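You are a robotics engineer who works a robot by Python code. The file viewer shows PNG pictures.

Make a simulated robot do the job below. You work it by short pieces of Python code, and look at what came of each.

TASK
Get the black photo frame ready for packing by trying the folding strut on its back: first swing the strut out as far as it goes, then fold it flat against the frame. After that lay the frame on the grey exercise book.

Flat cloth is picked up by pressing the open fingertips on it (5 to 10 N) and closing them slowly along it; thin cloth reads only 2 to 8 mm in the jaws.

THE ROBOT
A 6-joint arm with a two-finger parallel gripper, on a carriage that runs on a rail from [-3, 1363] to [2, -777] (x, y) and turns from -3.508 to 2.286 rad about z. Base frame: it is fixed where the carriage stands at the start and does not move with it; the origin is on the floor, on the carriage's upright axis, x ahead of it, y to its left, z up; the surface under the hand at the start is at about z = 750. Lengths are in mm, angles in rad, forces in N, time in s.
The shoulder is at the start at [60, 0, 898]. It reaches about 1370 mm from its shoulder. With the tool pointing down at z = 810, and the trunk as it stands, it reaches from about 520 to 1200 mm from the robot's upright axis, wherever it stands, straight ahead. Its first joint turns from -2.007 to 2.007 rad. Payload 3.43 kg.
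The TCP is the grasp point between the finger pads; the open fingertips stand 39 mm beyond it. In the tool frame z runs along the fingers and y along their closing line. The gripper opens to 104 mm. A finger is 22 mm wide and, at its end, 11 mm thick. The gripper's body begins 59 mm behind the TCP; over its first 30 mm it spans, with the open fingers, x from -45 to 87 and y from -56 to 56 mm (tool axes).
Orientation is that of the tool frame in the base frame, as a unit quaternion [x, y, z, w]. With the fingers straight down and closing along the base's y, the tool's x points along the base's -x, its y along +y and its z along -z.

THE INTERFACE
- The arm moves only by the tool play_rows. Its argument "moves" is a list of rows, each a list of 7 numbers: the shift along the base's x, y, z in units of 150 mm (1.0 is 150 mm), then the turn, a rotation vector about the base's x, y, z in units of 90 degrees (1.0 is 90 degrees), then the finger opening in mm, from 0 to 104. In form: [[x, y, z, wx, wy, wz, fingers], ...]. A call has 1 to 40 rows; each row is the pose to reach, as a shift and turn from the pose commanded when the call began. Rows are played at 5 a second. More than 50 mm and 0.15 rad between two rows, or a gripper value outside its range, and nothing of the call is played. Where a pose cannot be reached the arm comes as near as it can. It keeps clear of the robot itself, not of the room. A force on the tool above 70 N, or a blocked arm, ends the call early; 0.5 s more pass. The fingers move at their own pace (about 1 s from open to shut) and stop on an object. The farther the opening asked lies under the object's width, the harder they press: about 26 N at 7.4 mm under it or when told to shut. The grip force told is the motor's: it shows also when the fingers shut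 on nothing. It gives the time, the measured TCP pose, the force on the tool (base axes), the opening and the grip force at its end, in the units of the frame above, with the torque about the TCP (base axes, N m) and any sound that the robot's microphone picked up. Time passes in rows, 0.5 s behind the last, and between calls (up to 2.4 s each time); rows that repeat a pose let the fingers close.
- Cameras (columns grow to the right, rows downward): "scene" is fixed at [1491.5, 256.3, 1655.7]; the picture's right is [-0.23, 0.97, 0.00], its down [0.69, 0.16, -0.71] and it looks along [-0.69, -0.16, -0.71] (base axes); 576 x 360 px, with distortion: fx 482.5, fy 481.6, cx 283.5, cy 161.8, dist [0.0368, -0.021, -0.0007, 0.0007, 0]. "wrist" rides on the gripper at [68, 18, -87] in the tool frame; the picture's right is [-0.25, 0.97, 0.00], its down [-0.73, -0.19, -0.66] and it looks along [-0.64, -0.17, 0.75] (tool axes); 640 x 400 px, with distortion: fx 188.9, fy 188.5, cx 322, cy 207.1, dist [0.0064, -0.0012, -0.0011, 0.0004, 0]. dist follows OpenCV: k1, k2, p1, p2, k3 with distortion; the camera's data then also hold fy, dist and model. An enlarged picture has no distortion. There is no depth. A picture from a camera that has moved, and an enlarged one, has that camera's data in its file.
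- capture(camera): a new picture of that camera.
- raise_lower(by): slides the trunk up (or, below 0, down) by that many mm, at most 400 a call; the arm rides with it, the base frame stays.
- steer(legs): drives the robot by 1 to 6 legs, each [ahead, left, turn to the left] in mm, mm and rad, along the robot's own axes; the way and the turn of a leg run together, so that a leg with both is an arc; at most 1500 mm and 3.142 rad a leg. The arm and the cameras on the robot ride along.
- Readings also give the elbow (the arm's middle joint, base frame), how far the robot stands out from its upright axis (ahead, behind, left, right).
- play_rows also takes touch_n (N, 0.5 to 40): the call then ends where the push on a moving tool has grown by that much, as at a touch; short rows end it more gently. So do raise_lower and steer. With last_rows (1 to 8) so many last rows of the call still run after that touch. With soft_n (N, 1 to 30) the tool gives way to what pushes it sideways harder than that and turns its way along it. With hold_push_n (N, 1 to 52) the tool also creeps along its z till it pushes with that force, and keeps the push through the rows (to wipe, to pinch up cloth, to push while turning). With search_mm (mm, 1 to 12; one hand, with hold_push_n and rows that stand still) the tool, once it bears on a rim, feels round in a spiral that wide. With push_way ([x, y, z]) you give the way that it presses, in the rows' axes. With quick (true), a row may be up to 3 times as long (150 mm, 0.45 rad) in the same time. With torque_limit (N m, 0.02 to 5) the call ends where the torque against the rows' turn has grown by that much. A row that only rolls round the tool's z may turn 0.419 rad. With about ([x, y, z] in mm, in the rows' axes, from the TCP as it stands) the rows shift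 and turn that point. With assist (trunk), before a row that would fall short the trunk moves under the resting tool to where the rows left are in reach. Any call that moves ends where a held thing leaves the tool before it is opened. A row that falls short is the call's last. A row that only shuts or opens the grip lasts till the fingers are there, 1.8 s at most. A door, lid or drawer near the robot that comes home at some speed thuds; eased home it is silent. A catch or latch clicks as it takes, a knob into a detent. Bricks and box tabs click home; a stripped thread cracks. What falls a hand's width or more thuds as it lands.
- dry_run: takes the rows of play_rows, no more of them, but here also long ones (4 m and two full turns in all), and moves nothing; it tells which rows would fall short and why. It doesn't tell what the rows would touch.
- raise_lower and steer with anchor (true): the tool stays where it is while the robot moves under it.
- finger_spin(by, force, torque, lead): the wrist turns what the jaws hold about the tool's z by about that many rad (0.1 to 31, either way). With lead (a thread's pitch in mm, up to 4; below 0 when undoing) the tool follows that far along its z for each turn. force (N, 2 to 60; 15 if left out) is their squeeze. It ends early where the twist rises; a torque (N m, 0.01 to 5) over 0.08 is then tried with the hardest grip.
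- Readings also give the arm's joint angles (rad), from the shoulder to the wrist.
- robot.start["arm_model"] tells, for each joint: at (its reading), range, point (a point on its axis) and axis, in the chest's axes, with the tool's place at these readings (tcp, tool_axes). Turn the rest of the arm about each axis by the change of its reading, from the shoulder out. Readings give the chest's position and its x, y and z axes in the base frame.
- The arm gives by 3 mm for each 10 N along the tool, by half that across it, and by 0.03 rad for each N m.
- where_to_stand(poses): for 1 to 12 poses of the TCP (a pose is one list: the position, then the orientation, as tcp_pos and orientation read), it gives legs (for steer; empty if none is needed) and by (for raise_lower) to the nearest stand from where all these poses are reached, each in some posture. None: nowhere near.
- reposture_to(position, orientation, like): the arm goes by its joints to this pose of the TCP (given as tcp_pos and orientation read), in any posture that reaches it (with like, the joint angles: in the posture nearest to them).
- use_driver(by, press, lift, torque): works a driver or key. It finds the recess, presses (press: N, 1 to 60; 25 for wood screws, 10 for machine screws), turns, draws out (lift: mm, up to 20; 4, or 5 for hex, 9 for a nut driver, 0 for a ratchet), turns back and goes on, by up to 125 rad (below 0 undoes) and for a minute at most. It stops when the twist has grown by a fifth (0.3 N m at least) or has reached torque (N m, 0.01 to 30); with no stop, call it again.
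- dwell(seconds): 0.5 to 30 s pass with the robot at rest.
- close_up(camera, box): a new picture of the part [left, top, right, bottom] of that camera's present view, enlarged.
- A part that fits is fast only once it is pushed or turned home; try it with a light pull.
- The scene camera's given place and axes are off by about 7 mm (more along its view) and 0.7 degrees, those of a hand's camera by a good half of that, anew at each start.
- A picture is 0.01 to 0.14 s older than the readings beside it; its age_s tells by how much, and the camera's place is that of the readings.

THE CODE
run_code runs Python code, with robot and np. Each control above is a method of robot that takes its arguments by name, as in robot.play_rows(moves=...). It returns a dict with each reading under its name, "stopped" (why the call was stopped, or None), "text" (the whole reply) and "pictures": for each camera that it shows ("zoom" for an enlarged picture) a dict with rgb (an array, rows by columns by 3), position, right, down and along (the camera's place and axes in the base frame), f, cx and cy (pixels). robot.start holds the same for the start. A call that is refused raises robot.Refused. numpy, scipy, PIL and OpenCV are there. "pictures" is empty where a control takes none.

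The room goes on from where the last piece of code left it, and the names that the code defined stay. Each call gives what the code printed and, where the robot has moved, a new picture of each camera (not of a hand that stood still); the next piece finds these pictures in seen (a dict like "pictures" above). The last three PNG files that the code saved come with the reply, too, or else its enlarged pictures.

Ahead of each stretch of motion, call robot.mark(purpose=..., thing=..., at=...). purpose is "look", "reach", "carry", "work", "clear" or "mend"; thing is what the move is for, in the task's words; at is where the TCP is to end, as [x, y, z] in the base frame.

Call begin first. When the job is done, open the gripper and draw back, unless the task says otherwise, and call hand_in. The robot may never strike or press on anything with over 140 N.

Request:
begin()

```text
The code runs in /workdir/runs/start0.
time: 0.0
tcp_pos: [973.1, 169.5, 909.7]
orientation: [0.001, 1.0, 0.0, 0.0]
force: [0.0, -0.2, -0.5]
moment: [0.01, -0.01, -0.02]
gripper_width: 103.9
finger_force: 0.1
joint angles: [-0.183, 0.794, 0.0, 1.384, 0.0, 0.963, 0.183]
elbow: [576.7, 96.8, 1348.8]
trunk travel left (down, up): [-513.0, 477.0]
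robot x, y, heading: [1.8, 1.8, 0.002]
stands out: [1037.0, 289.0, 1593.0, 1008.0]
chest position: [0.9, 0.6, 897.2]
chest axes: [[1.0, 0.0, 0.0], [0.0, 1.0, 0.0], [0.0, 0.0, 1.0]]
at 0 s; pictures: scene, wrist
```

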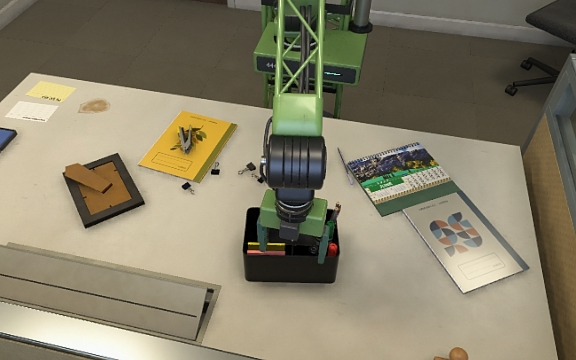

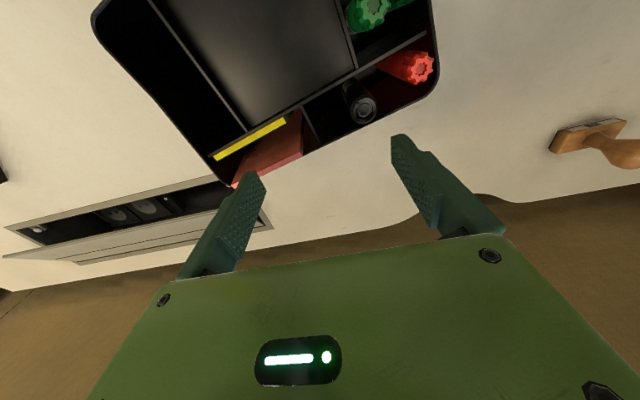

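```python
import json
print({k:v for k,v in robot.start.items() if k not in('pictures',)})
r=robot.close_up(camera="scene", box=[50,140,170,240])
z=r['pictures']['zoom']; print({k:v for k,v in z.items() if k!='rgb'}, z['rgb'].shape)
z1=z
r=robot.close_up(camera="scene", box=[380,170,550,310])
z2=r['pictures']['zoom']; print({k:v for k,v in z2.items() if k!='rgb'}, z2['rgb'].shape)
print(r['text'])
```

```text
{'stopped': None, 'text': 'time: 0.0\ntcp_pos: [973.1, 169.5, 909.7]\norientation: [0.001, 1.0, 0.0, 0.0]\nforce: [0.0, -0.2, -0.5]\nmoment: [0.01, -0.01, -0.02]\ngripper_width: 103.9\nfinger_force: 0.1\njoint angles: [-0.183, 0.794, 0.0, 1.384, 0.0, 0.963, 0.183]\nelbow: [576.7, 96.8, 1348.8]\ntrunk travel left (down, up): [-513.0, 477.0]\nrobot x, y, heading: [1.8, 1.8, 0.002]\nstands out: [1037.0, 289.0, 1593.0, 1008.0]\nchest position: [0.9, 0.6, 897.2]\nchest axes: [[1.0, 0.0, 0.0], [0.0, 1.0, 0.0], [0.0, 0.0, 1.0]]', 'time': 0.0, 'tcp_pos': [973.1, 169.5, 909.7], 'orientation': [0.001, 1.0, 0.0, 0.0], 'force': [0.0, -0.2, -0.5], 'moment': [0.01, -0.01, -0.02], 'gripper_width': 103.9, 'finger_force': 0.1, 'joint angles': [-0.183, 0.794, 0.0, 1.384, 0.0, 0.963, 0.183], 'elbow': [576.7, 96.8, 1348.8], 'trunk travel left (down, up)': [-513.0, 477.0], 'robot x, y, heading': [1.8, 1.8, 0.002], 'stands out': [1037.0, 289.0, 1593.0, 1008.0], 'chest position': [0.9, 0.6, 897.2], 'chest axes': [[1.0, 0.0, 0.0], [0.0, 1.0, 0.0], [0.0, 0.0, 1.0]], 'arm_model': {'at': [-0.18361, 0.79395, 0.0, 1.38405, 0.0, 0.96342, 0.18343], 'range': [[-1.95477, 1.95477], [-0.31416, 2.70526], [0.0, 0.0], [0.03491, 2.56563], [-2.86234, 2.86234], [-2.00713, 2.00713], [-3.00197, 3.00197]], 'point': [[60.0, 0.0, -100.0], [60.0, 0.0, 0.0], [205.1, 26.9, 145.1], [575.8, 95.7, 450.6], [720.7, 122.6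, 404.8], [973.2, 169.5, 226.3], [973.2, 169.5, 156.3]], 'axis': [[0.0, 0.0, -1.0], [-0.1825, 0.9832, 0.0], [0.0, 0.0, 0.0], [-0.1825, 0.9832, 0.0], [0.8075, 0.1499, -0.5706], [-0.1825, 0.9832, 0.0], [0.0001, 0.0, -1.0]], 'slides': [False, False, False, False, False, False, False], 'tcp': [973.2, 169.5, 11.8], 'tool_axes': [[-1.0, -0.0001, -0.0001], [-0.0001, 1.0, 0.0], [0.0001, 0.0, -1.0]]}}
{'position': array([1491.5,  256.3, 1655.7]), 'right': array([-0.2291,  0.9734,  0.    ]), 'down': array([ 0.6864,  0.1615, -0.709 ]), 'along': array([-0.6902, -0.1624, -0.7052]), 'f': 1729.2, 'cx': 906.7, 'cy': 77.9, 'age_s': 0.021} (358, 576, 3)
{'position': array([1491.5,  256.3, 1655.7]), 'right': array([-0.2291,  0.9734,  0.    ]), 'down': array([ 0.6864,  0.1615, -0.709 ]), 'along': array([-0.6902, -0.1624, -0.7052]), 'f': 1238.2, 'cx': -173.9, 'cy': -21.2, 'age_s': 0.021} (358, 576, 3)
2.57 times; it has an f, cx and cy of its own
at 0 s; pictures: 002_zoom.png, 003_zoom.png
```

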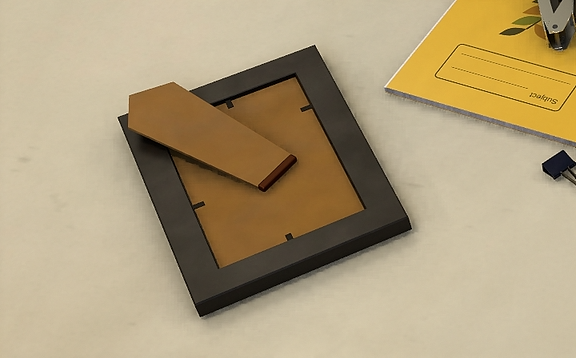

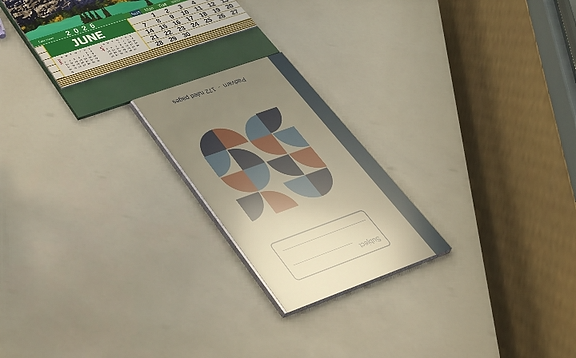

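```python
from PIL import Image
import cv2
from scipy.spatial.transform import Rotation as R
def ray(p,u,v):
    f=p['f']; fy=p.get('fy',f)
    if p.get('dist') is not None:
        K=np.array([[f,0,p['cx']],[0,fy,p['cy']],[0,0,1.]])
        x,y=cv2.undistortPoints(np.array([[[u,v]]],float),K,np.array(p['dist'],float))[0,0]
    else:
        x=(u-p['cx'])/f; y=(v-p['cy'])/fy
    d=np.array(p['along'])+x*np.array(p['right'])+y*np.array(p['down'])
    return np.array(p['position'],float), d/np.linalg.norm(d)
def onz(p,u,v,z):
    o,d=ray(p,u,v); return o+d*(z-o[2])/d[2]
def proj(p,P):
    P=np.asarray(P,float)-p['position']
    c=np.array([P@p['right'],P@p['down'],P@p['along']])
    f=p['f']; fy=p.get('fy',f)
    if p.get('dist') is not None:
        K=np.array([[f,0,p['cx']],[0,fy,p['cy']],[0,0,1.]])
        return cv2.projectPoints(c.reshape(1,3),np.zeros(3),np.zeros(3),K,np.array(p['dist'],float))[0][0,0]
    return np.array([p['cx']+f*c[0]/c[2],p['cy']+fy*c[1]/c[2]])
def save(p,name,s=2,box=None,gamma=1.0):
    a=p['rgb']
    if gamma!=1: a=(255*(a/255.)**gamma).astype(np.uint8)
    im=Image.fromarray(a)
    if box: im=im.crop(box)
    im=im.resize((int(im.width*s),int(im.height*s)),Image.BICUBIC); im.save(name)
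np.set_printoptions(precision=2,suppress=True)
r=robot.close_up(camera="scene", box=[55,145,151,205]); za=r['pictures']['zoom']
r=robot.close_up(camera="scene", box=[55,175,151,235]); zb=r['pictures']['zoom']
save(za,'a.png',2,gamma=0.7); save(zb,'b.png',2,gamma=0.7)
for p in (za,zb): print({k:v for k,v in p.items() if k!='rgb'})
for uv in [(118,117),(315,45),(411,221),(196,305)]: print(onz(z1,*uv,765))
for uv in [(412,230),(200,317)]: print(onz(z1,*uv,750))
for uv in [(132,100),(278,53),(452,250),(283,313)]: print(onz(z2,*uv,757))
print({k:v for k,v in robot.start['pictures']['wrist'].items() if k!='rgb'})
```

```text
{'position': array([1491.5,  256.3, 1655.7]), 'right': array([-0.23,  0.97,  0.  ]), 'down': array([ 0.69,  0.16, -0.71]), 'along': array([-0.69, -0.16, -0.71]), 'f': 2886.2, 'cx': 1362.5, 'cy': 100.0, 'age_s': 0.021}
{'position': array([1491.5,  256.3, 1655.7]), 'right': array([-0.23,  0.97,  0.  ]), 'down': array([ 0.69,  0.16, -0.71]), 'along': array([-0.69, -0.16, -0.71]), 'f': 2881.9, 'cx': 1360.7, 'cy': -78.9, 'age_s': 0.021}
[ 787.34 -488.04  765.  ]
[ 686.87 -385.67  765.  ]
[ 829.52 -242.85  765.  ]
[ 927.06 -347.59  765.  ]
[ 825.67 -247.16  750.  ]
[ 925.85 -350.2   750.  ]
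[703.01 365.23 757.  ]
[610.84 499.74 757.  ]
[806.72 637.53 757.  ]
[900.62 497.25 757.  ]
{'position': array([904.6, 187.5, 997. ]), 'right': array([ 0.25,  0.97, -0.  ]), 'down': array([ 0.73, -0.19,  0.66]), 'along': array([ 0.64, -0.17, -0.75]), 'f': 188.9, 'cx': 322.0, 'cy': 207.1, 'fy': 188.5, 'dist': array([ 0.01, -0.  , -0.  ,  0.  ,  0.  ]), 'model': 'radial', 'age_s': 0.036}
at 0 s; pictures: a.png, b.png
```

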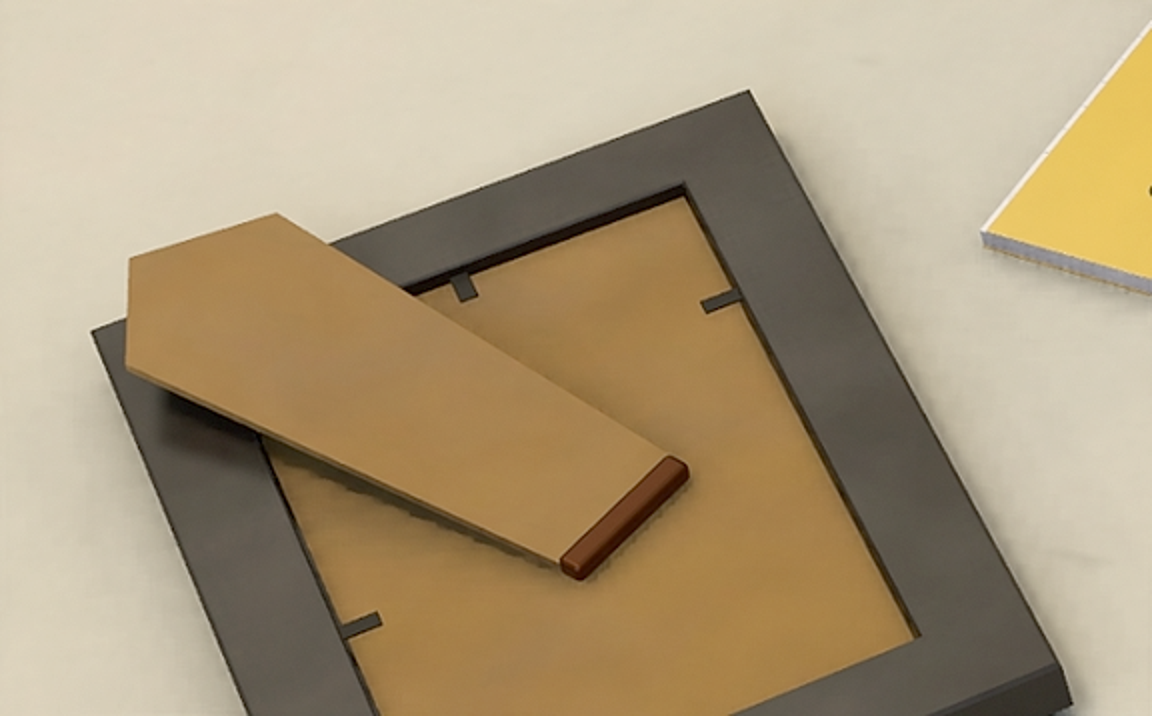

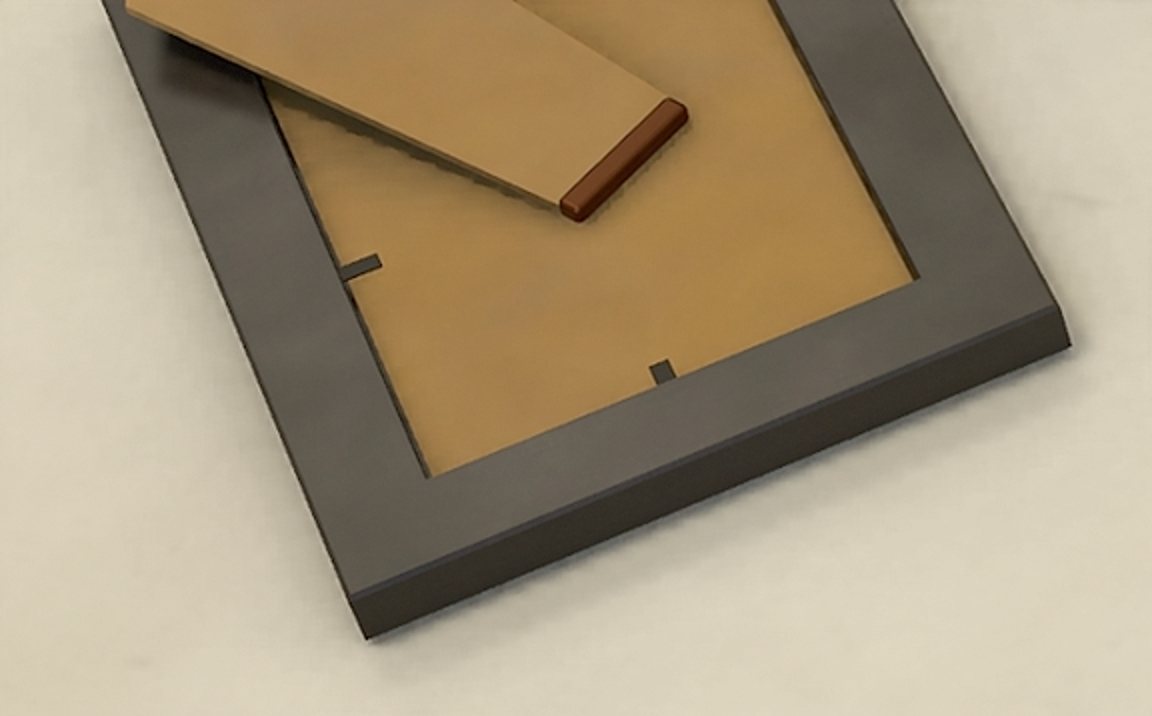

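```python
def h(u,v,s=2): return ((u+.5)/s-.5,(v+.5)/s-.5)
def height(p,top,bot,z0):
    b=onz(p,*bot,z0); o,d=ray(p,*top)
    t=((b-o)[:2]@d[:2])/(d[:2]@d[:2]); return b,o+t*d
print(height(zb,h(350,596),h(367,639),750)); print(height(zb,h(1058,305),h(1071,345),750))
ZT=768
for n,p,uv in [('A',za,(92,331)),('B',za,(749,90)),('C',zb,(1057,304)),('D',zb,(351,594)),('b',za,(685,182)),('c',zb,(920,277)),('d',zb,(428,478))]:
    print(n,onz(p,*h(*uv),ZT))
print('recess',height(za,h(685,198),h(685,182),ZT))
for n,uv in [('h1',(570,564)),('h2',(680,461)),('s1',(560,560)),('s2',(668,456))]:
    print(n,onz(za,*h(*uv),770))
for z in (770,780,790,800,810,820):
    print(z,[onz(za,*h(*uv),z)[:2] for uv in [(126,366),(130,258),(277,212)]])
S=robot.start['pictures']['scene']
for uv in [(30,72),(520,146),(556,358),(138,165),(182,111),(237,125),(199,182),(186,186),(215,172),(250,167),(246,281),(335,283),(8,242),(221,285),(17,131),(0,152),(338,148),(418,143)]:
    print(uv,onz(S,*uv,750))
r=robot.close_up(camera="scene", box=[0,60,290,300]); save(r['pictures']['zoom'],'a.png',2)
r=robot.close_up(camera="scene", box=[230,130,470,300]); save(r['pictures']['zoom'],'b.png',2)
r=robot.close_up(camera="scene", box=[92,176,122,198]); zh=r['pictures']['zoom']; save(r['pictures']['zoom'],'c.png',2,gamma=.7)
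```

```text
(array([ 925.67, -350.15,  750.  ]), array([ 925.28, -349.79,  763.26]))
(array([ 824.6 , -248.08,  750.  ]), array([ 824.66, -248.16,  762.61]))
A [ 789.74 -485.68  768.  ]
B [ 689.45 -383.89  768.  ]
C [ 828.49 -245.42  768.  ]
D [ 927.81 -346.64  768.  ]
b [ 719.37 -383.98  768.  ]
c [ 828.19 -275.58  768.  ]
d [ 898.42 -346.57  768.  ]
recess (array([ 719.37, -383.98,  768.  ]), array([ 720.07, -384.83,  763.55]))
h1 [ 828.36 -352.85  770.  ]
h2 [ 797.02 -344.48  770.  ]
s1 [ 827.83 -355.37  770.  ]
s2 [ 796.3  -347.58  770.  ]
770 [array([ 798.9 , -471.43]), array([ 769.83, -487.9 ]), array([ 749.89, -464.39])]
780 [array([ 806.72, -463.21]), array([ 777.98, -479.5 ]), array([ 758.27, -456.25])]
790 [array([ 814.54, -454.99]), array([ 786.13, -471.09]), array([ 766.64, -448.12])]
800 [array([ 822.36, -446.78]), array([ 794.28, -462.69]), array([ 775.01, -439.98])]
810 [array([ 830.18, -438.56]), array([ 802.43, -454.29]), array([ 783.39, -431.84])]
820 [array([ 838.  , -430.35]), array([ 810.57, -445.89]), array([ 791.76, -423.71])]
(30, 72) [ 391.42 -846.63  750.  ]
(520, 146) [397.94 661.74 750.  ]
(556, 358) [996.34 663.19 750.  ]
(138, 165) [ 704.76 -323.03  750.  ]
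(182, 111) [ 465.51 -295.    750.  ]
(237, 125) [ 489.14 -117.22  750.  ]
(199, 182) [ 725.8  -145.42  750.  ]
(186, 186) [ 746.35 -172.56  750.  ]
(215, 172) [ 682.72 -117.33  750.  ]
(250, 167) [644.21 -33.68 750.  ]
(246, 281) [974.22  52.55 750.  ]
(335, 283) [935.48 237.58 750.  ]
(8, 242) [ 999.09 -499.95  750.  ]
(221, 285) [995.46   3.84 750.  ]
(17, 131) [ 657.56 -711.79  750.  ]
(0, 152) [ 743.88 -703.72  750.  ]
(338, 148) [518.62 180.71 750.  ]
(418, 143) [448.32 392.28 750.  ]
at 0 s; pictures: a.png, b.png, c.png
```

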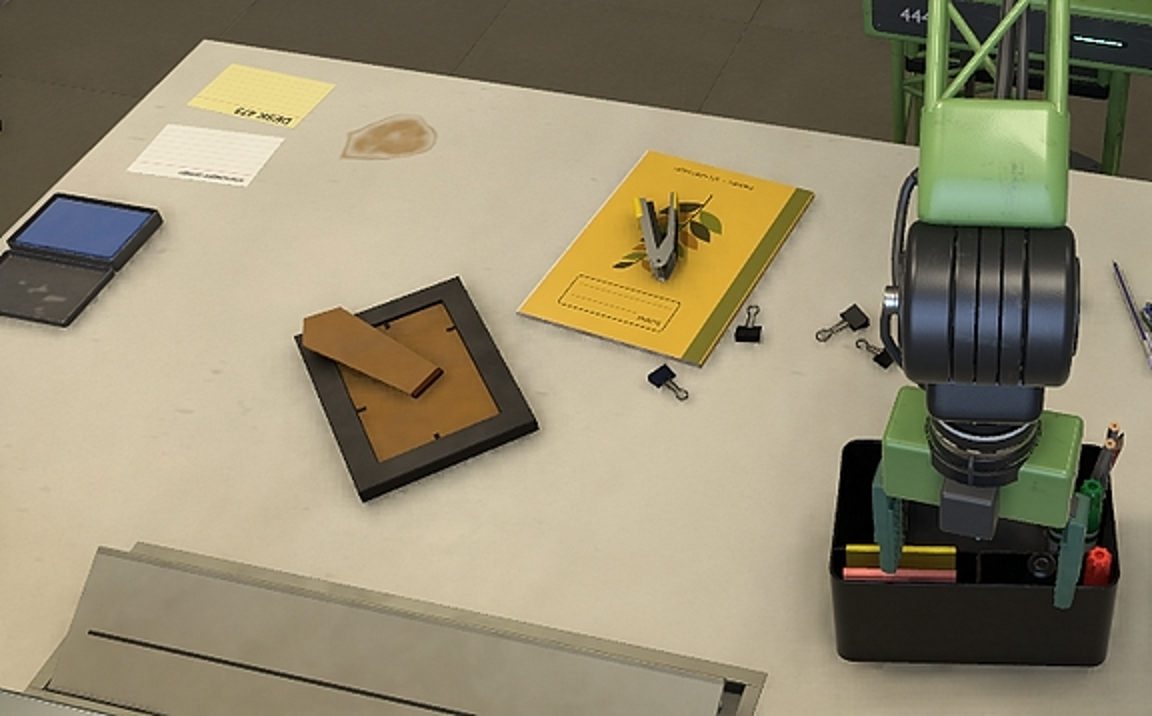

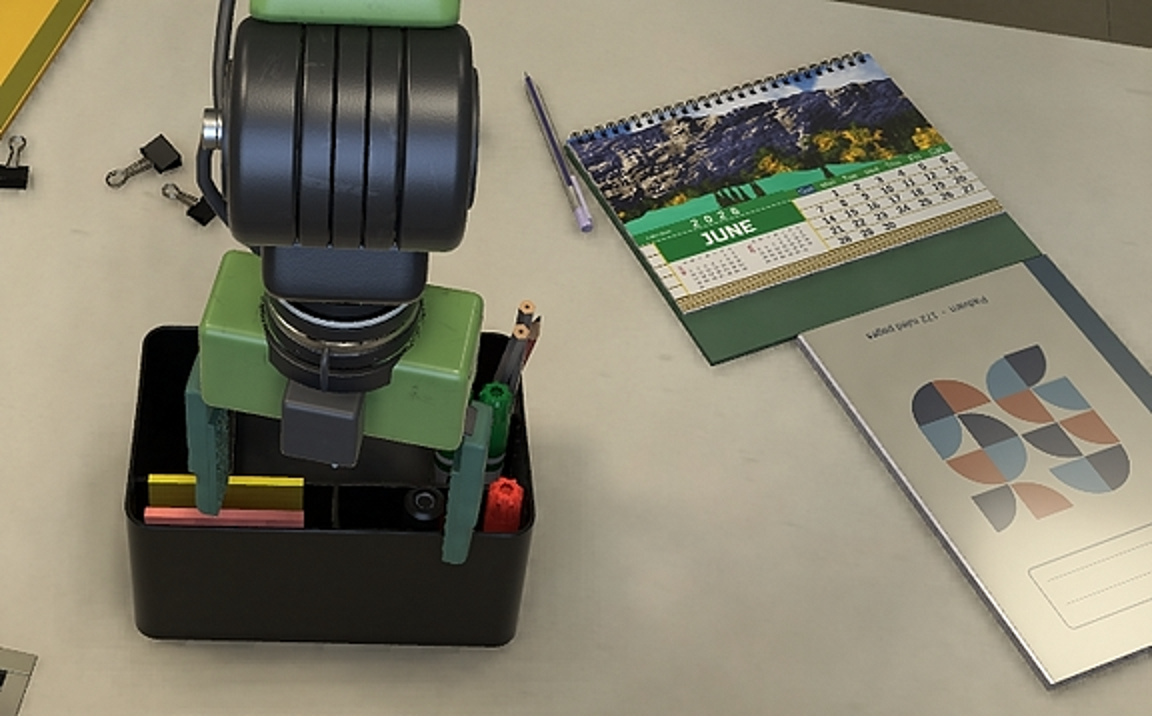

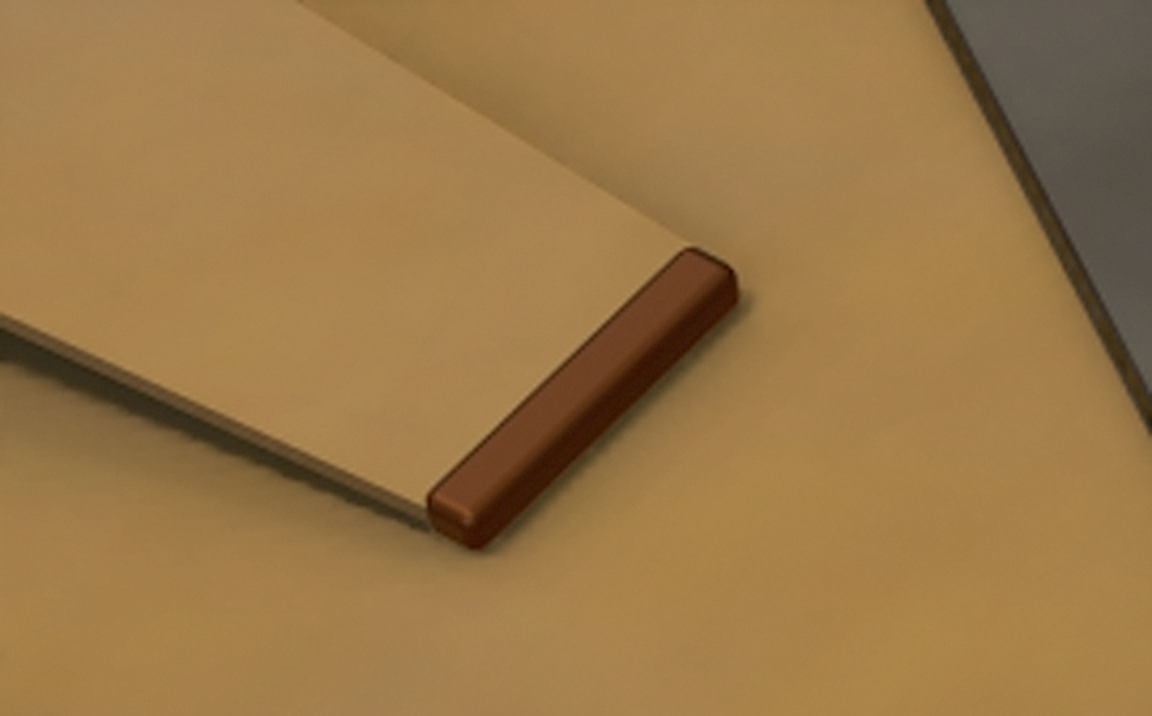

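```python
r=robot.close_up(camera="wrist", box=[370,120,520,250]); save(r['pictures']['zoom'],'a.png',1.5,gamma=.7)
r=robot.close_up(camera="wrist", box=[160,155,300,290]); save(r['pictures']['zoom'],'b.png',1.5,gamma=.7)
r=robot.close_up(camera="scene", box=[245,195,350,285]); zo=r['pictures']['zoom']; save(zo,'c.png',2,gamma=.7)
print(height(S,(243,252),(246,281),750))
from scipy.spatial.transform import Slerp
from scipy.interpolate import CubicSpline, PchipInterpolator
def Rdown(yang):  # tool down, tool y at this azimuth (deg)
    a=np.radians(yang); y=np.array([np.cos(a),np.sin(a),0]); z=np.array([0,0,-1.]); return R.from_matrix(np.c_[np.cross(y,z),y,z])
cmd={'p':np.array(robot.start['tcp_pos']),'R':R.from_quat(robot.start['orientation']),'g':104.}
def rows_of(poses):
    return [list(map(float,np.r_[(p-cmd['p'])/150,(Q*cmd['R'].inv()).as_rotvec()/(np.pi/2),g])) for p,Q,g in poses]
def sm(t): t=np.clip(t,0,1); return t*t*(3-2*t)
def bez(P,t):
    P=[np.array(p,float) for p in P]
    while len(P)>1: P=[a*(1-t)+b*t for a,b in zip(P[:-1],P[1:])]
    return P[0]
def path(ctrl,Q,g,n,r0=0,r1=1):
    sl=Slerp([0,1],R.concatenate([cmd['R'],Q])); out=[]
    for i in range(1,n+1):
        s=sm(i/n); w=sm((i/n-r0)/(r1-r0))
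        out.append((bez([cmd['p']]+list(ctrl),s),sl(w),cmd['g']+(g-cmd['g'])*w))
    return out
def chk(poses):
    ps=[cmd['p']]+[p for p,_,_ in poses]; Qs=[cmd['R']]+[q for _,q,_ in poses]
    print('max step',max(np.linalg.norm(a-b) for a,b in zip(ps[1:],ps)),max((a*b.inv()).magnitude() for a,b in zip(Qs[1:],Qs)))
def play(poses,**kw):
    r=robot.play_rows(moves=rows_of(poses),**kw)
    if r['stopped']: cmd.update(p=np.array(r['tcp_pos']),R=R.from_quat(r['orientation']),g=poses[-1][2])
    else: cmd.update(p=np.array(poses[-1][0]),R=poses[-1][1],g=poses[-1][2])
    print(r['text']); return r
P1=path([[973,120,1000],[820,-400,1000],[779,-462,875]],Rdown(165.3),72,24,0.15,0.95)
chk(P1); print(np.array([p for p,_,_ in P1]))
print(robot.dry_run(moves=rows_of(P1))['text'])
```

```text
(array([974.22,  52.55, 750.  ]), array([974.26,  52.45, 856.93]))
max step 56.22409563119849 0.10263729470780968
[[ 973.09  168.71  911.06]
 [ 972.92  166.04  914.93]
 [ 972.26  160.59  920.84]
 [ 970.67  151.13  928.27]
 [ 967.67  136.41  936.62]
 [ 962.86  115.38  945.28]
 [ 955.95   87.38  953.64]
 [ 946.81   52.31  961.12]
 [ 935.47   10.62  967.19]
 [ 922.18  -36.66  971.42]
 [ 907.32  -88.01  973.46]
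 [ 891.39 -141.56  973.09]
 [ 874.98 -195.26  970.2 ]
 [ 858.71 -247.04  964.85]
 [ 843.16 -295.    957.21]
 [ 828.86 -337.6   947.62]
 [ 816.19 -373.76  936.55]
 [ 805.41 -402.93  924.57]
 [ 796.64 -425.18  912.38]
 [ 789.85 -441.06  900.73]
 [ 784.88 -451.54  890.42]
 [ 781.55 -457.82  882.23]
 [ 779.63 -461.02  876.89]
 [ 779.   -462.    875.  ]]
would fall short: row 14, 15, 16, 17, 18, 19, 20, 21, 22, 23, 24 (row 14: the arm would meet the robot's body; short by 48.0 mm and 0.087 rad; no clear posture reaches the last pose from here; with assist the robot looks for a place from which the rows are in reach)
at 0 s; pictures: scene, wrist, a.png, b.png, c.png
```

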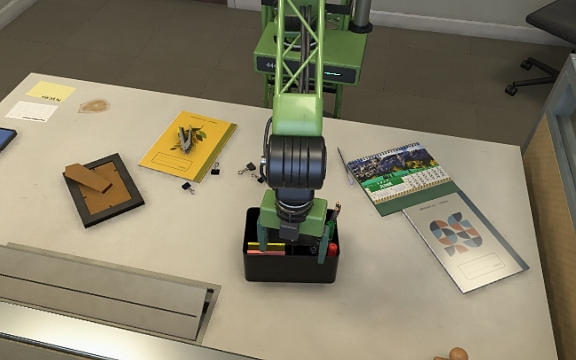

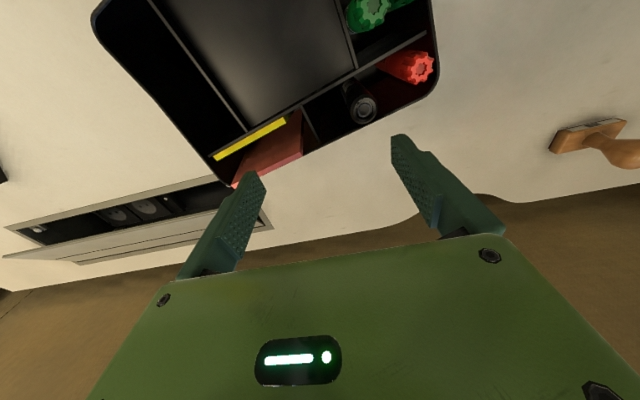

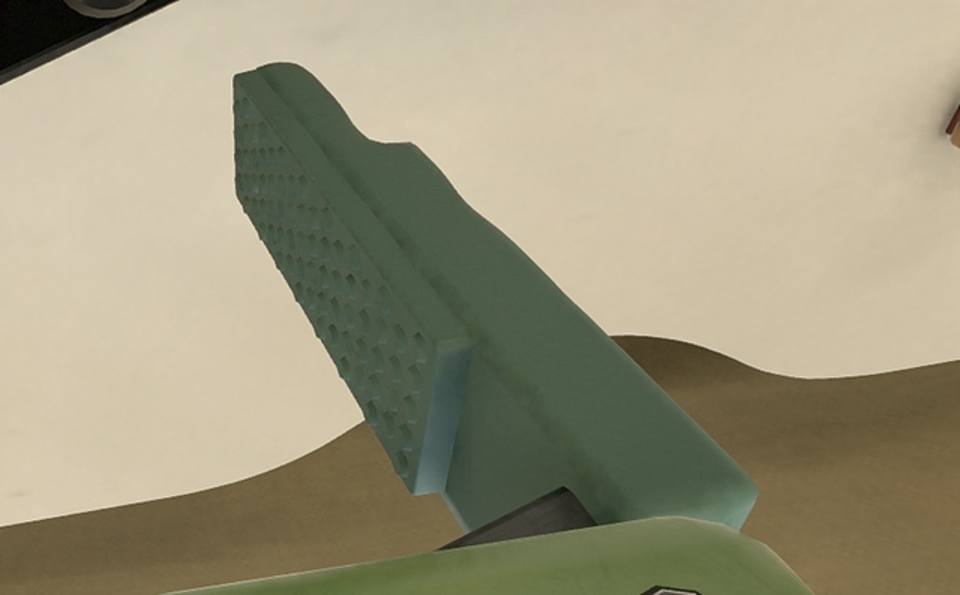

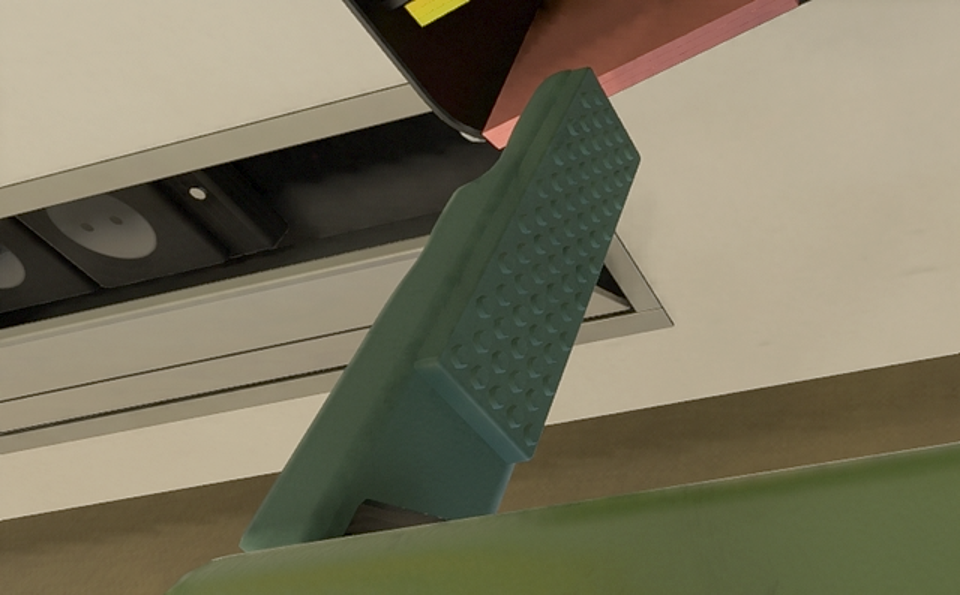

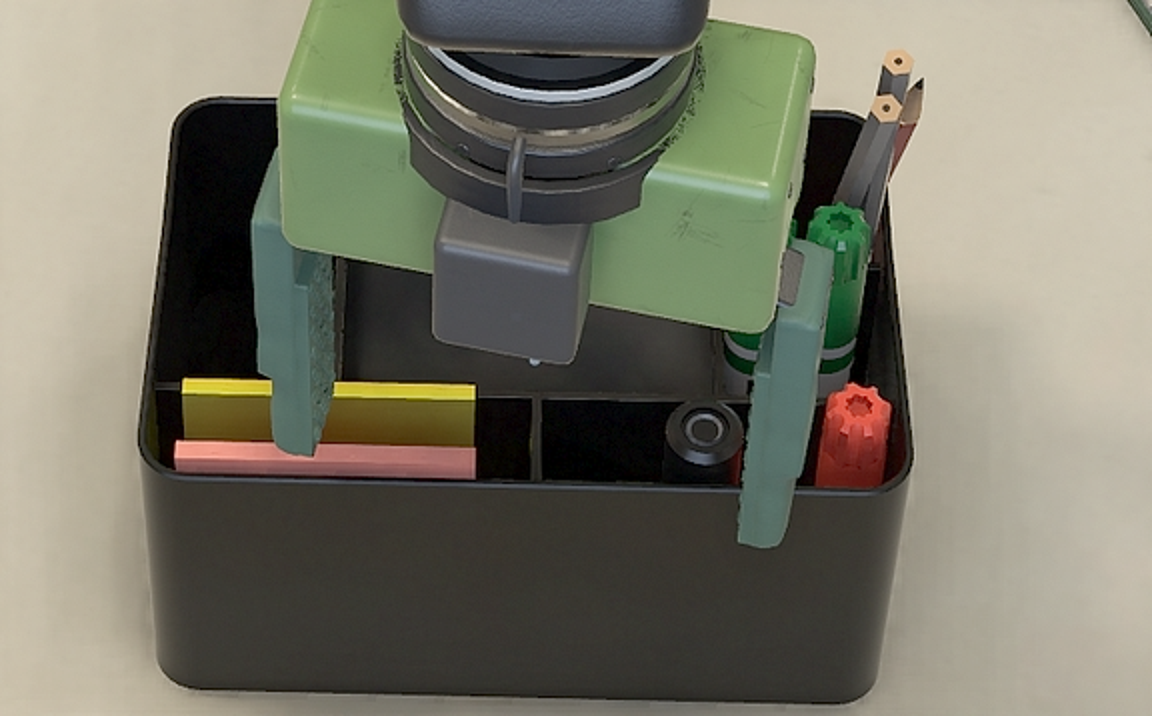

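```python
def dry(p,Q):
    return robot.dry_run(moves=rows_of([(np.array(p,float),Q,80)]))['text']
for p in ([779,-462,875],[858,-247,965],[880,-150,965],[755,500,830]):
    for ya in (90,165,-15):
        print(p,ya,dry(p,Rdown(ya)))
for ya in (165,-15):
    print(robot.where_to_stand(poses=[[779,-462,805]+list(Rdown(ya).as_quat())])['text'])
print(robot.where_to_stand(poses=[[779,-462,805]+list(Rdown(165).as_quat()),[755,500,810]+list(Rdown(155).as_quat())])['text'])
r=robot.close_up(camera="scene", box=[220,0,400,130]); save(r['pictures']['zoom'],'c.png',2,gamma=.7)
```

```text
[779, -462, 875] 90 would fall short: row 1 (row 1: the arm would meet the robot's body; short by 277.0 mm and 0.0 rad; no clear posture reaches the last pose from here; with assist the robot looks for a place from which the rows are in reach)
[779, -462, 875] 165 would fall short: row 1 (row 1: the arm would meet the robot's body; short by 277.0 mm and 0.559 rad; no clear posture reaches the last pose from here; with assist the robot looks for a place from which the rows are in reach)
[779, -462, 875] -15 would fall short: row 1 (row 1: the arm would meet the robot's body; short by 277.0 mm and 0.75 rad; no clear posture reaches the last pose from here; with assist the robot looks for a place from which the rows are in reach)
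[858, -247, 965] 90 would fall short: row 1 (row 1: the arm would meet the robot's body; short by 49.0 mm and 0.0 rad; the last pose is in reach with the trunk moved by 50.0 mm; with assist the robot looks for a place from which the rows are in reach)
[858, -247, 965] 165 would fall short: row 1 (row 1: the arm would meet the robot's body; short by 49.0 mm and 0.14 rad; the last pose is in reach with the trunk moved by 50.0 mm; with assist the robot looks for a place from which the rows are in reach)
[858, -247, 965] -15 would fall short: row 1 (row 1: the arm would meet the robot's body; short by 48.0 mm and 0.192 rad; the last pose is in reach with the trunk moved by 50.0 mm; with assist the robot looks for a place from which the rows are in reach)
[880, -150, 965] 90 every row is in reach
[880, -150, 965] 165 every row is in reach
[880, -150, 965] -15 every row is in reach
[755, 500, 830] 90 would fall short: row 1 (row 1: the arm would meet the robot's body; short by 344.0 mm and 0.0 rad; no clear posture reaches the last pose from here; with assist the robot looks for a place from which the rows are in reach)
[755, 500, 830] 165 would fall short: row 1 (row 1: the arm would meet the robot's body; short by 344.0 mm and 1.1 rad; no clear posture reaches the last pose from here; with assist the robot looks for a place from which the rows are in reach)
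[755, 500, 830] -15 would fall short: row 1 (row 1: the arm would meet the robot's body; short by 343.0 mm and 1.571 rad; no clear posture reaches the last pose from here; with assist the robot looks for a place from which the rows are in reach)
legs: [[0.0, 0.0, -0.262]]
by: 100.0
legs: [[0.0, 0.0, -0.262]]
by: 100.0
legs: [[-0.2, 77.4, 0.0], [0.0, 0.0, 0.524]]
by: 100.0
at 0 s; pictures: scene, wrist, c.png
```

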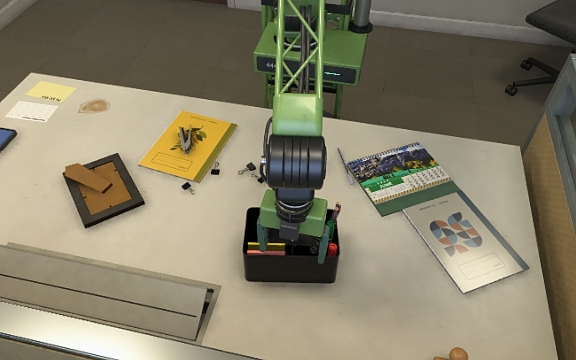

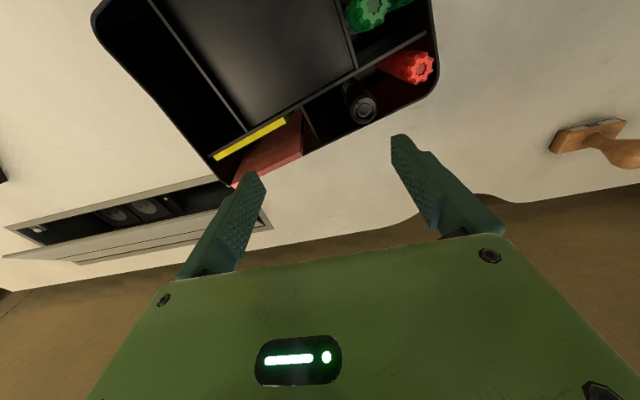

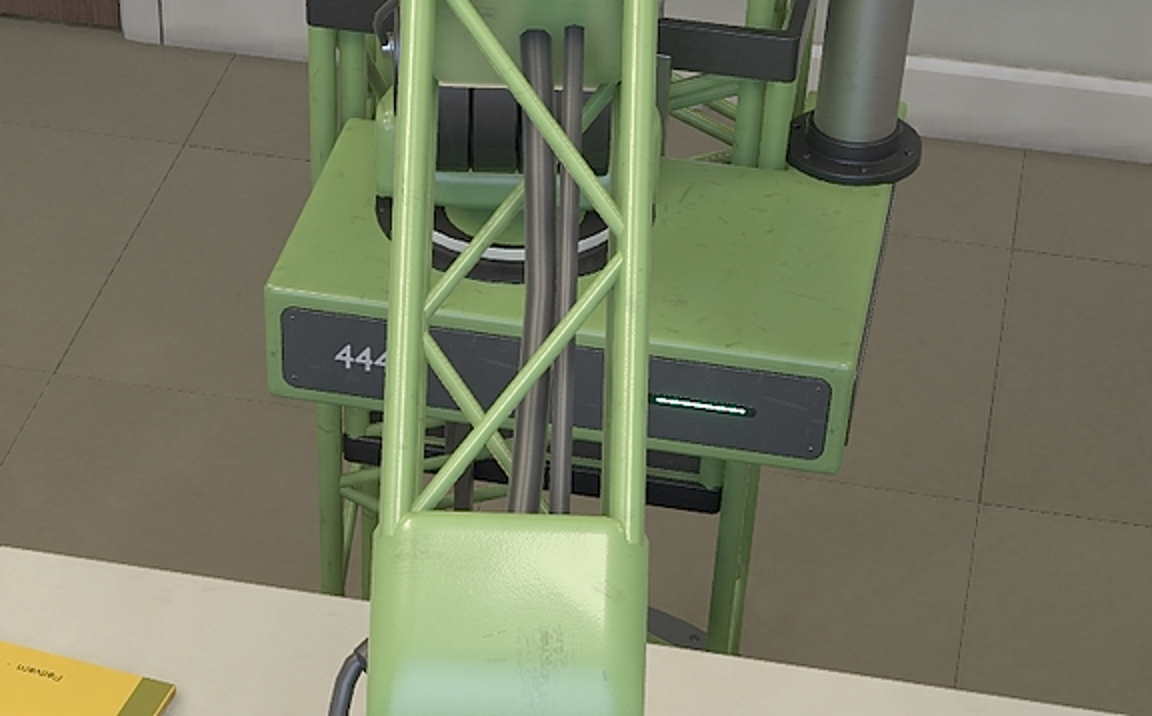

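```python
for z in (805,960):
  for x in (650,750,850,950):
    s=''
    for y in (-300,-225,-150,-75,0,75,150,225,300,375):
        t=dry([x,y,z],Rdown(160)); s+=' ok ' if 'every row' in t else ' -- '
    print(z,x,s)
```

```text
805 650  --  --  --  ok  ok  ok  --  --  --  -- 
805 750  --  --  ok  ok  ok  ok  ok  --  --  -- 
805 850  --  --  ok  ok  ok  ok  ok  --  --  -- 
805 950  --  --  ok  ok  ok  ok  ok  --  --  -- 
960 650  --  --  --  ok  ok  ok  --  --  --  -- 
960 750  --  --  ok  ok  ok  ok  ok  --  --  -- 
960 850  --  --  ok  ok  ok  ok  ok  --  --  -- 
960 950  --  --  ok  ok  ok  ok  ok  --  --  --
at 0 s; pictures: scene, wrist
```

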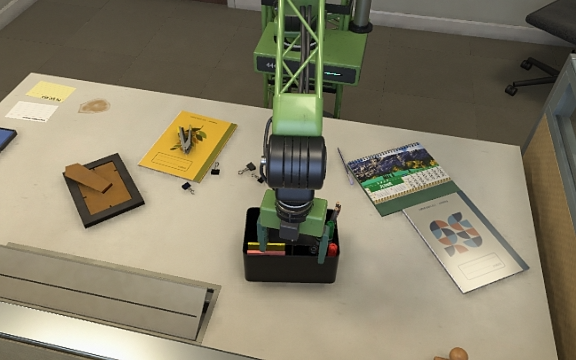

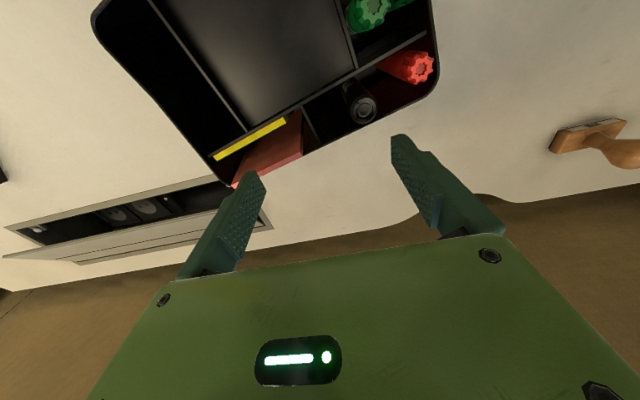

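```python
robot.mark(purpose="reach",thing="folding strut of the black photo frame",at=[779,-462,805])
r=robot.raise_lower(by=80); print(r['text'])
r=robot.steer(legs=[[0,-420,0]]); print(r['text'])
def sync(r): cmd.update(p=np.array(r['tcp_pos']),R=R.from_quat(r['orientation']))
sync(r)
```

```text
time: 1.5
tcp_pos: [973.7, 169.6, 988.4]
orientation: [0.001, 1.0, 0.0, 0.0]
force: [0.4, 0.4, 0.3]
moment: [-0.01, 0.02, 0.0]
gripper_width: 103.9
finger_force: 0.0
joint angles: [-0.183, 0.794, 0.0, 1.386, 0.0, 0.962, 0.183]
elbow: [578.1, 94.1, 1428.2]
trunk travel left (down, up): [-593.0, 397.0]
robot x, y, heading: [1.8, 1.8, 0.002]
stands out: [1037.0, 288.0, 1593.0, 1008.0]
chest position: [-0.1, 0.7, 978.2]
chest axes: [[1.0, 0.0, 0.0], [0.0, 1.0, 0.0], [0.0, 0.0, 1.0]]
time: 4.4
tcp_pos: [972.7, -239.2, 990.0]
orientation: [-0.001, 1.0, 0.0, 0.0]
force: [-0.5, -1.1, 1.0]
moment: [0.03, 0.04, 0.0]
gripper_width: 103.9
finger_force: 0.1
joint angles: [-0.183, 0.794, 0.0, 1.384, 0.0, 0.963, 0.183]
elbow: [576.1, -314.2, 1426.4]
trunk travel left (down, up): [-593.0, 397.0]
robot x, y, heading: [-0.1, -412.0, 0.006]
stands out: [1037.0, 289.0, 2004.0, 596.0]
chest position: [0.9, -410.4, 977.2]
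chest axes: [[1.0, 0.003, 0.0], [-0.003, 1.0, 0.0], [0.0, 0.0, 1.0]]
at 4 s; pictures: scene, wrist
```

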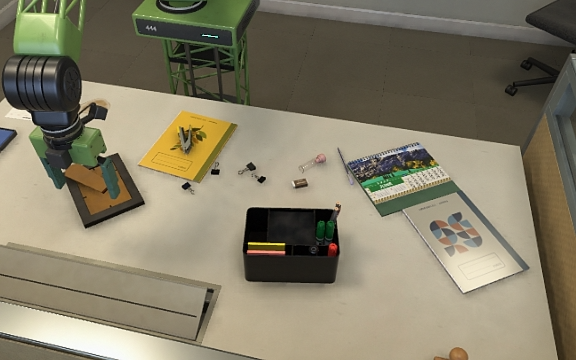

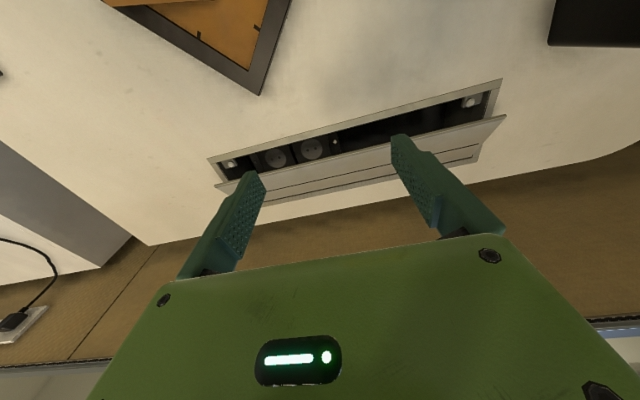

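```python
W0=seen['wrist']
w0z=robot.close_up(camera="wrist", box=[120,0,310,120])['pictures']['zoom']
print(onz(W0,258,95,757))
P1=path([[800,-440,985],[779,-462,870]],Rdown(165.3),72,17,0,1)
chk(P1); t=robot.dry_run(moves=rows_of(P1))['text']; print(t)
if 'every row' in t:
    r=play(P1)
    W1=robot.capture(camera='wrist')['pictures']['wrist']; save(W1,'a.png',2,gamma=.7)
```

```text
[ 939.16 -328.04  757.  ]
max step 32.303715735973505 0.11565171129089469
every row is in reach
time: 8.0
tcp_pos: [780.2, -463.0, 868.6]
orientation: [-0.611, 0.791, -0.001, 0.001]
force: [0.7, 0.4, -0.1]
moment: [-0.03, -0.01, 0.04]
gripper_width: 72.9
finger_force: 0.0
joint angles: [0.073, 0.696, 0.0, 1.995, -0.002, 0.449, -1.382]
elbow: [536.0, -444.0, 1478.2]
joints allow a turn about the tool's z of: [4.363, -1.571]
trunk travel left (down, up): [-593.0, 397.0]
robot x, y, heading: [-0.1, -412.5, 0.006]
stands out: [839.0, 288.0, 2005.0, 596.0]
chest position: [1.1, -410.9, 977.2]
chest axes: [[1.0, 0.003, -0.0002], [-0.003, 1.0, 0.0], [0.0002, 0.0, 1.0]]
at 8 s; pictures: scene, wrist, a.png
```

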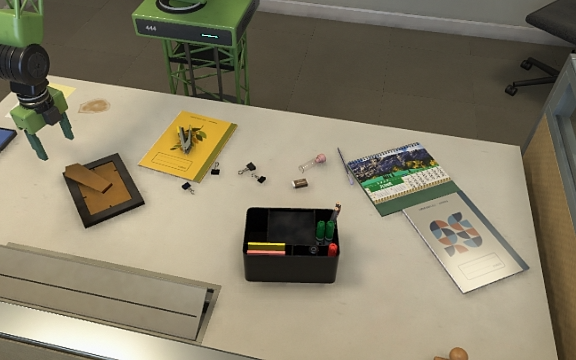

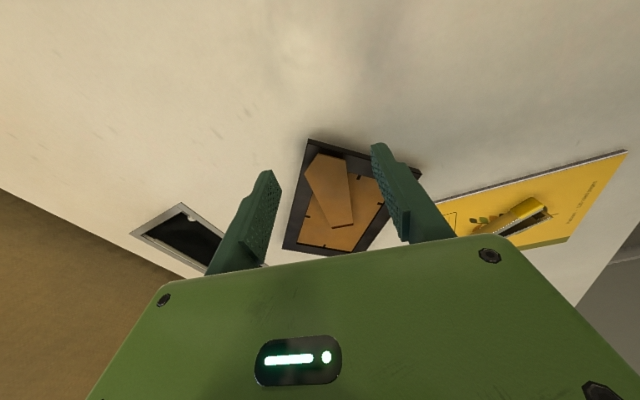

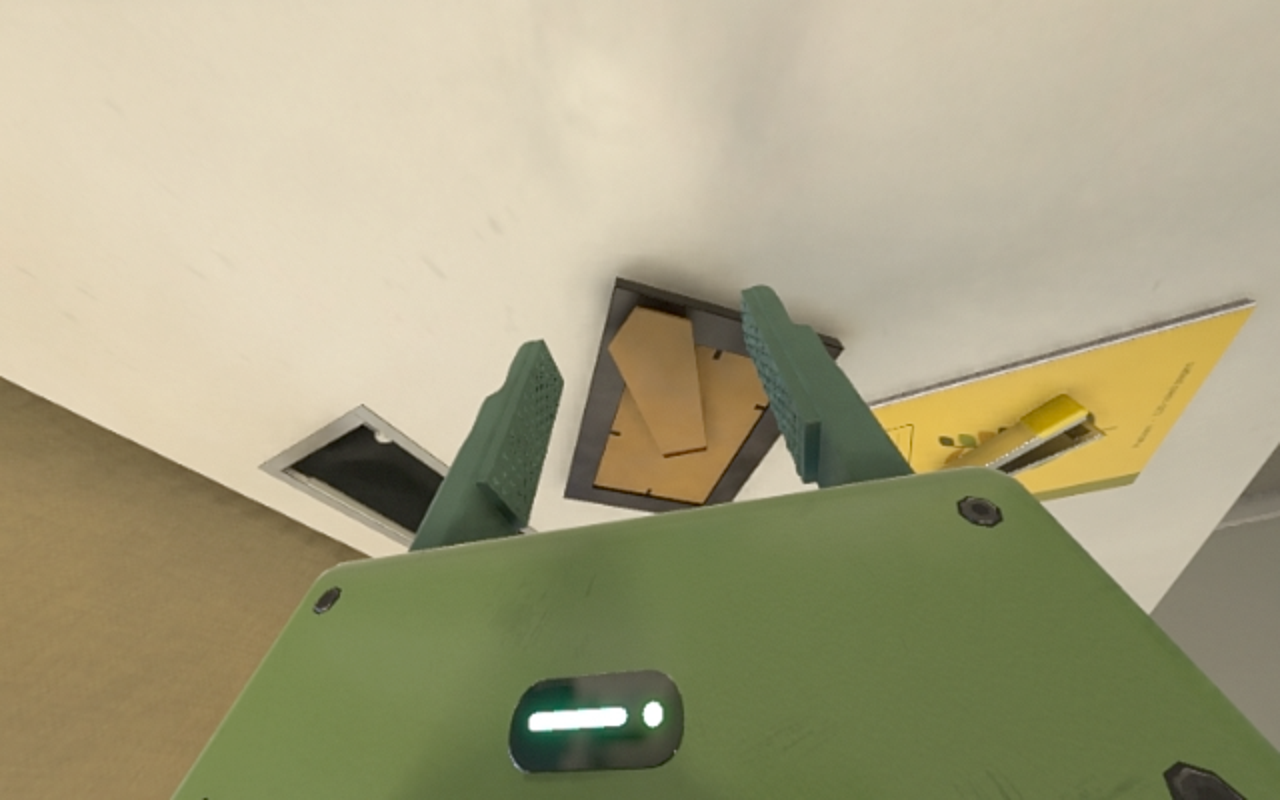

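```python
R1=r
w1a=robot.close_up(camera="wrist", box=[290,132,396,198])['pictures']['zoom']
w1b=robot.close_up(camera="wrist", box=[276,195,382,261])['pictures']['zoom']
s1=robot.close_up(camera="scene", box=[5,110,101,170])['pictures']['zoom']
w1c=robot.close_up(camera="wrist", box=[220,160,326,226])['pictures']['zoom']
w1d=robot.close_up(camera="wrist", box=[350,135,456,201])['pictures']['zoom']
save(w1a,'a.png',2,gamma=.6);save(w1b,'b.png',2,gamma=.6);save(s1,'c.png',2,gamma=.7)
```

```text
at 8 s; pictures: a.png, b.png, c.png
```

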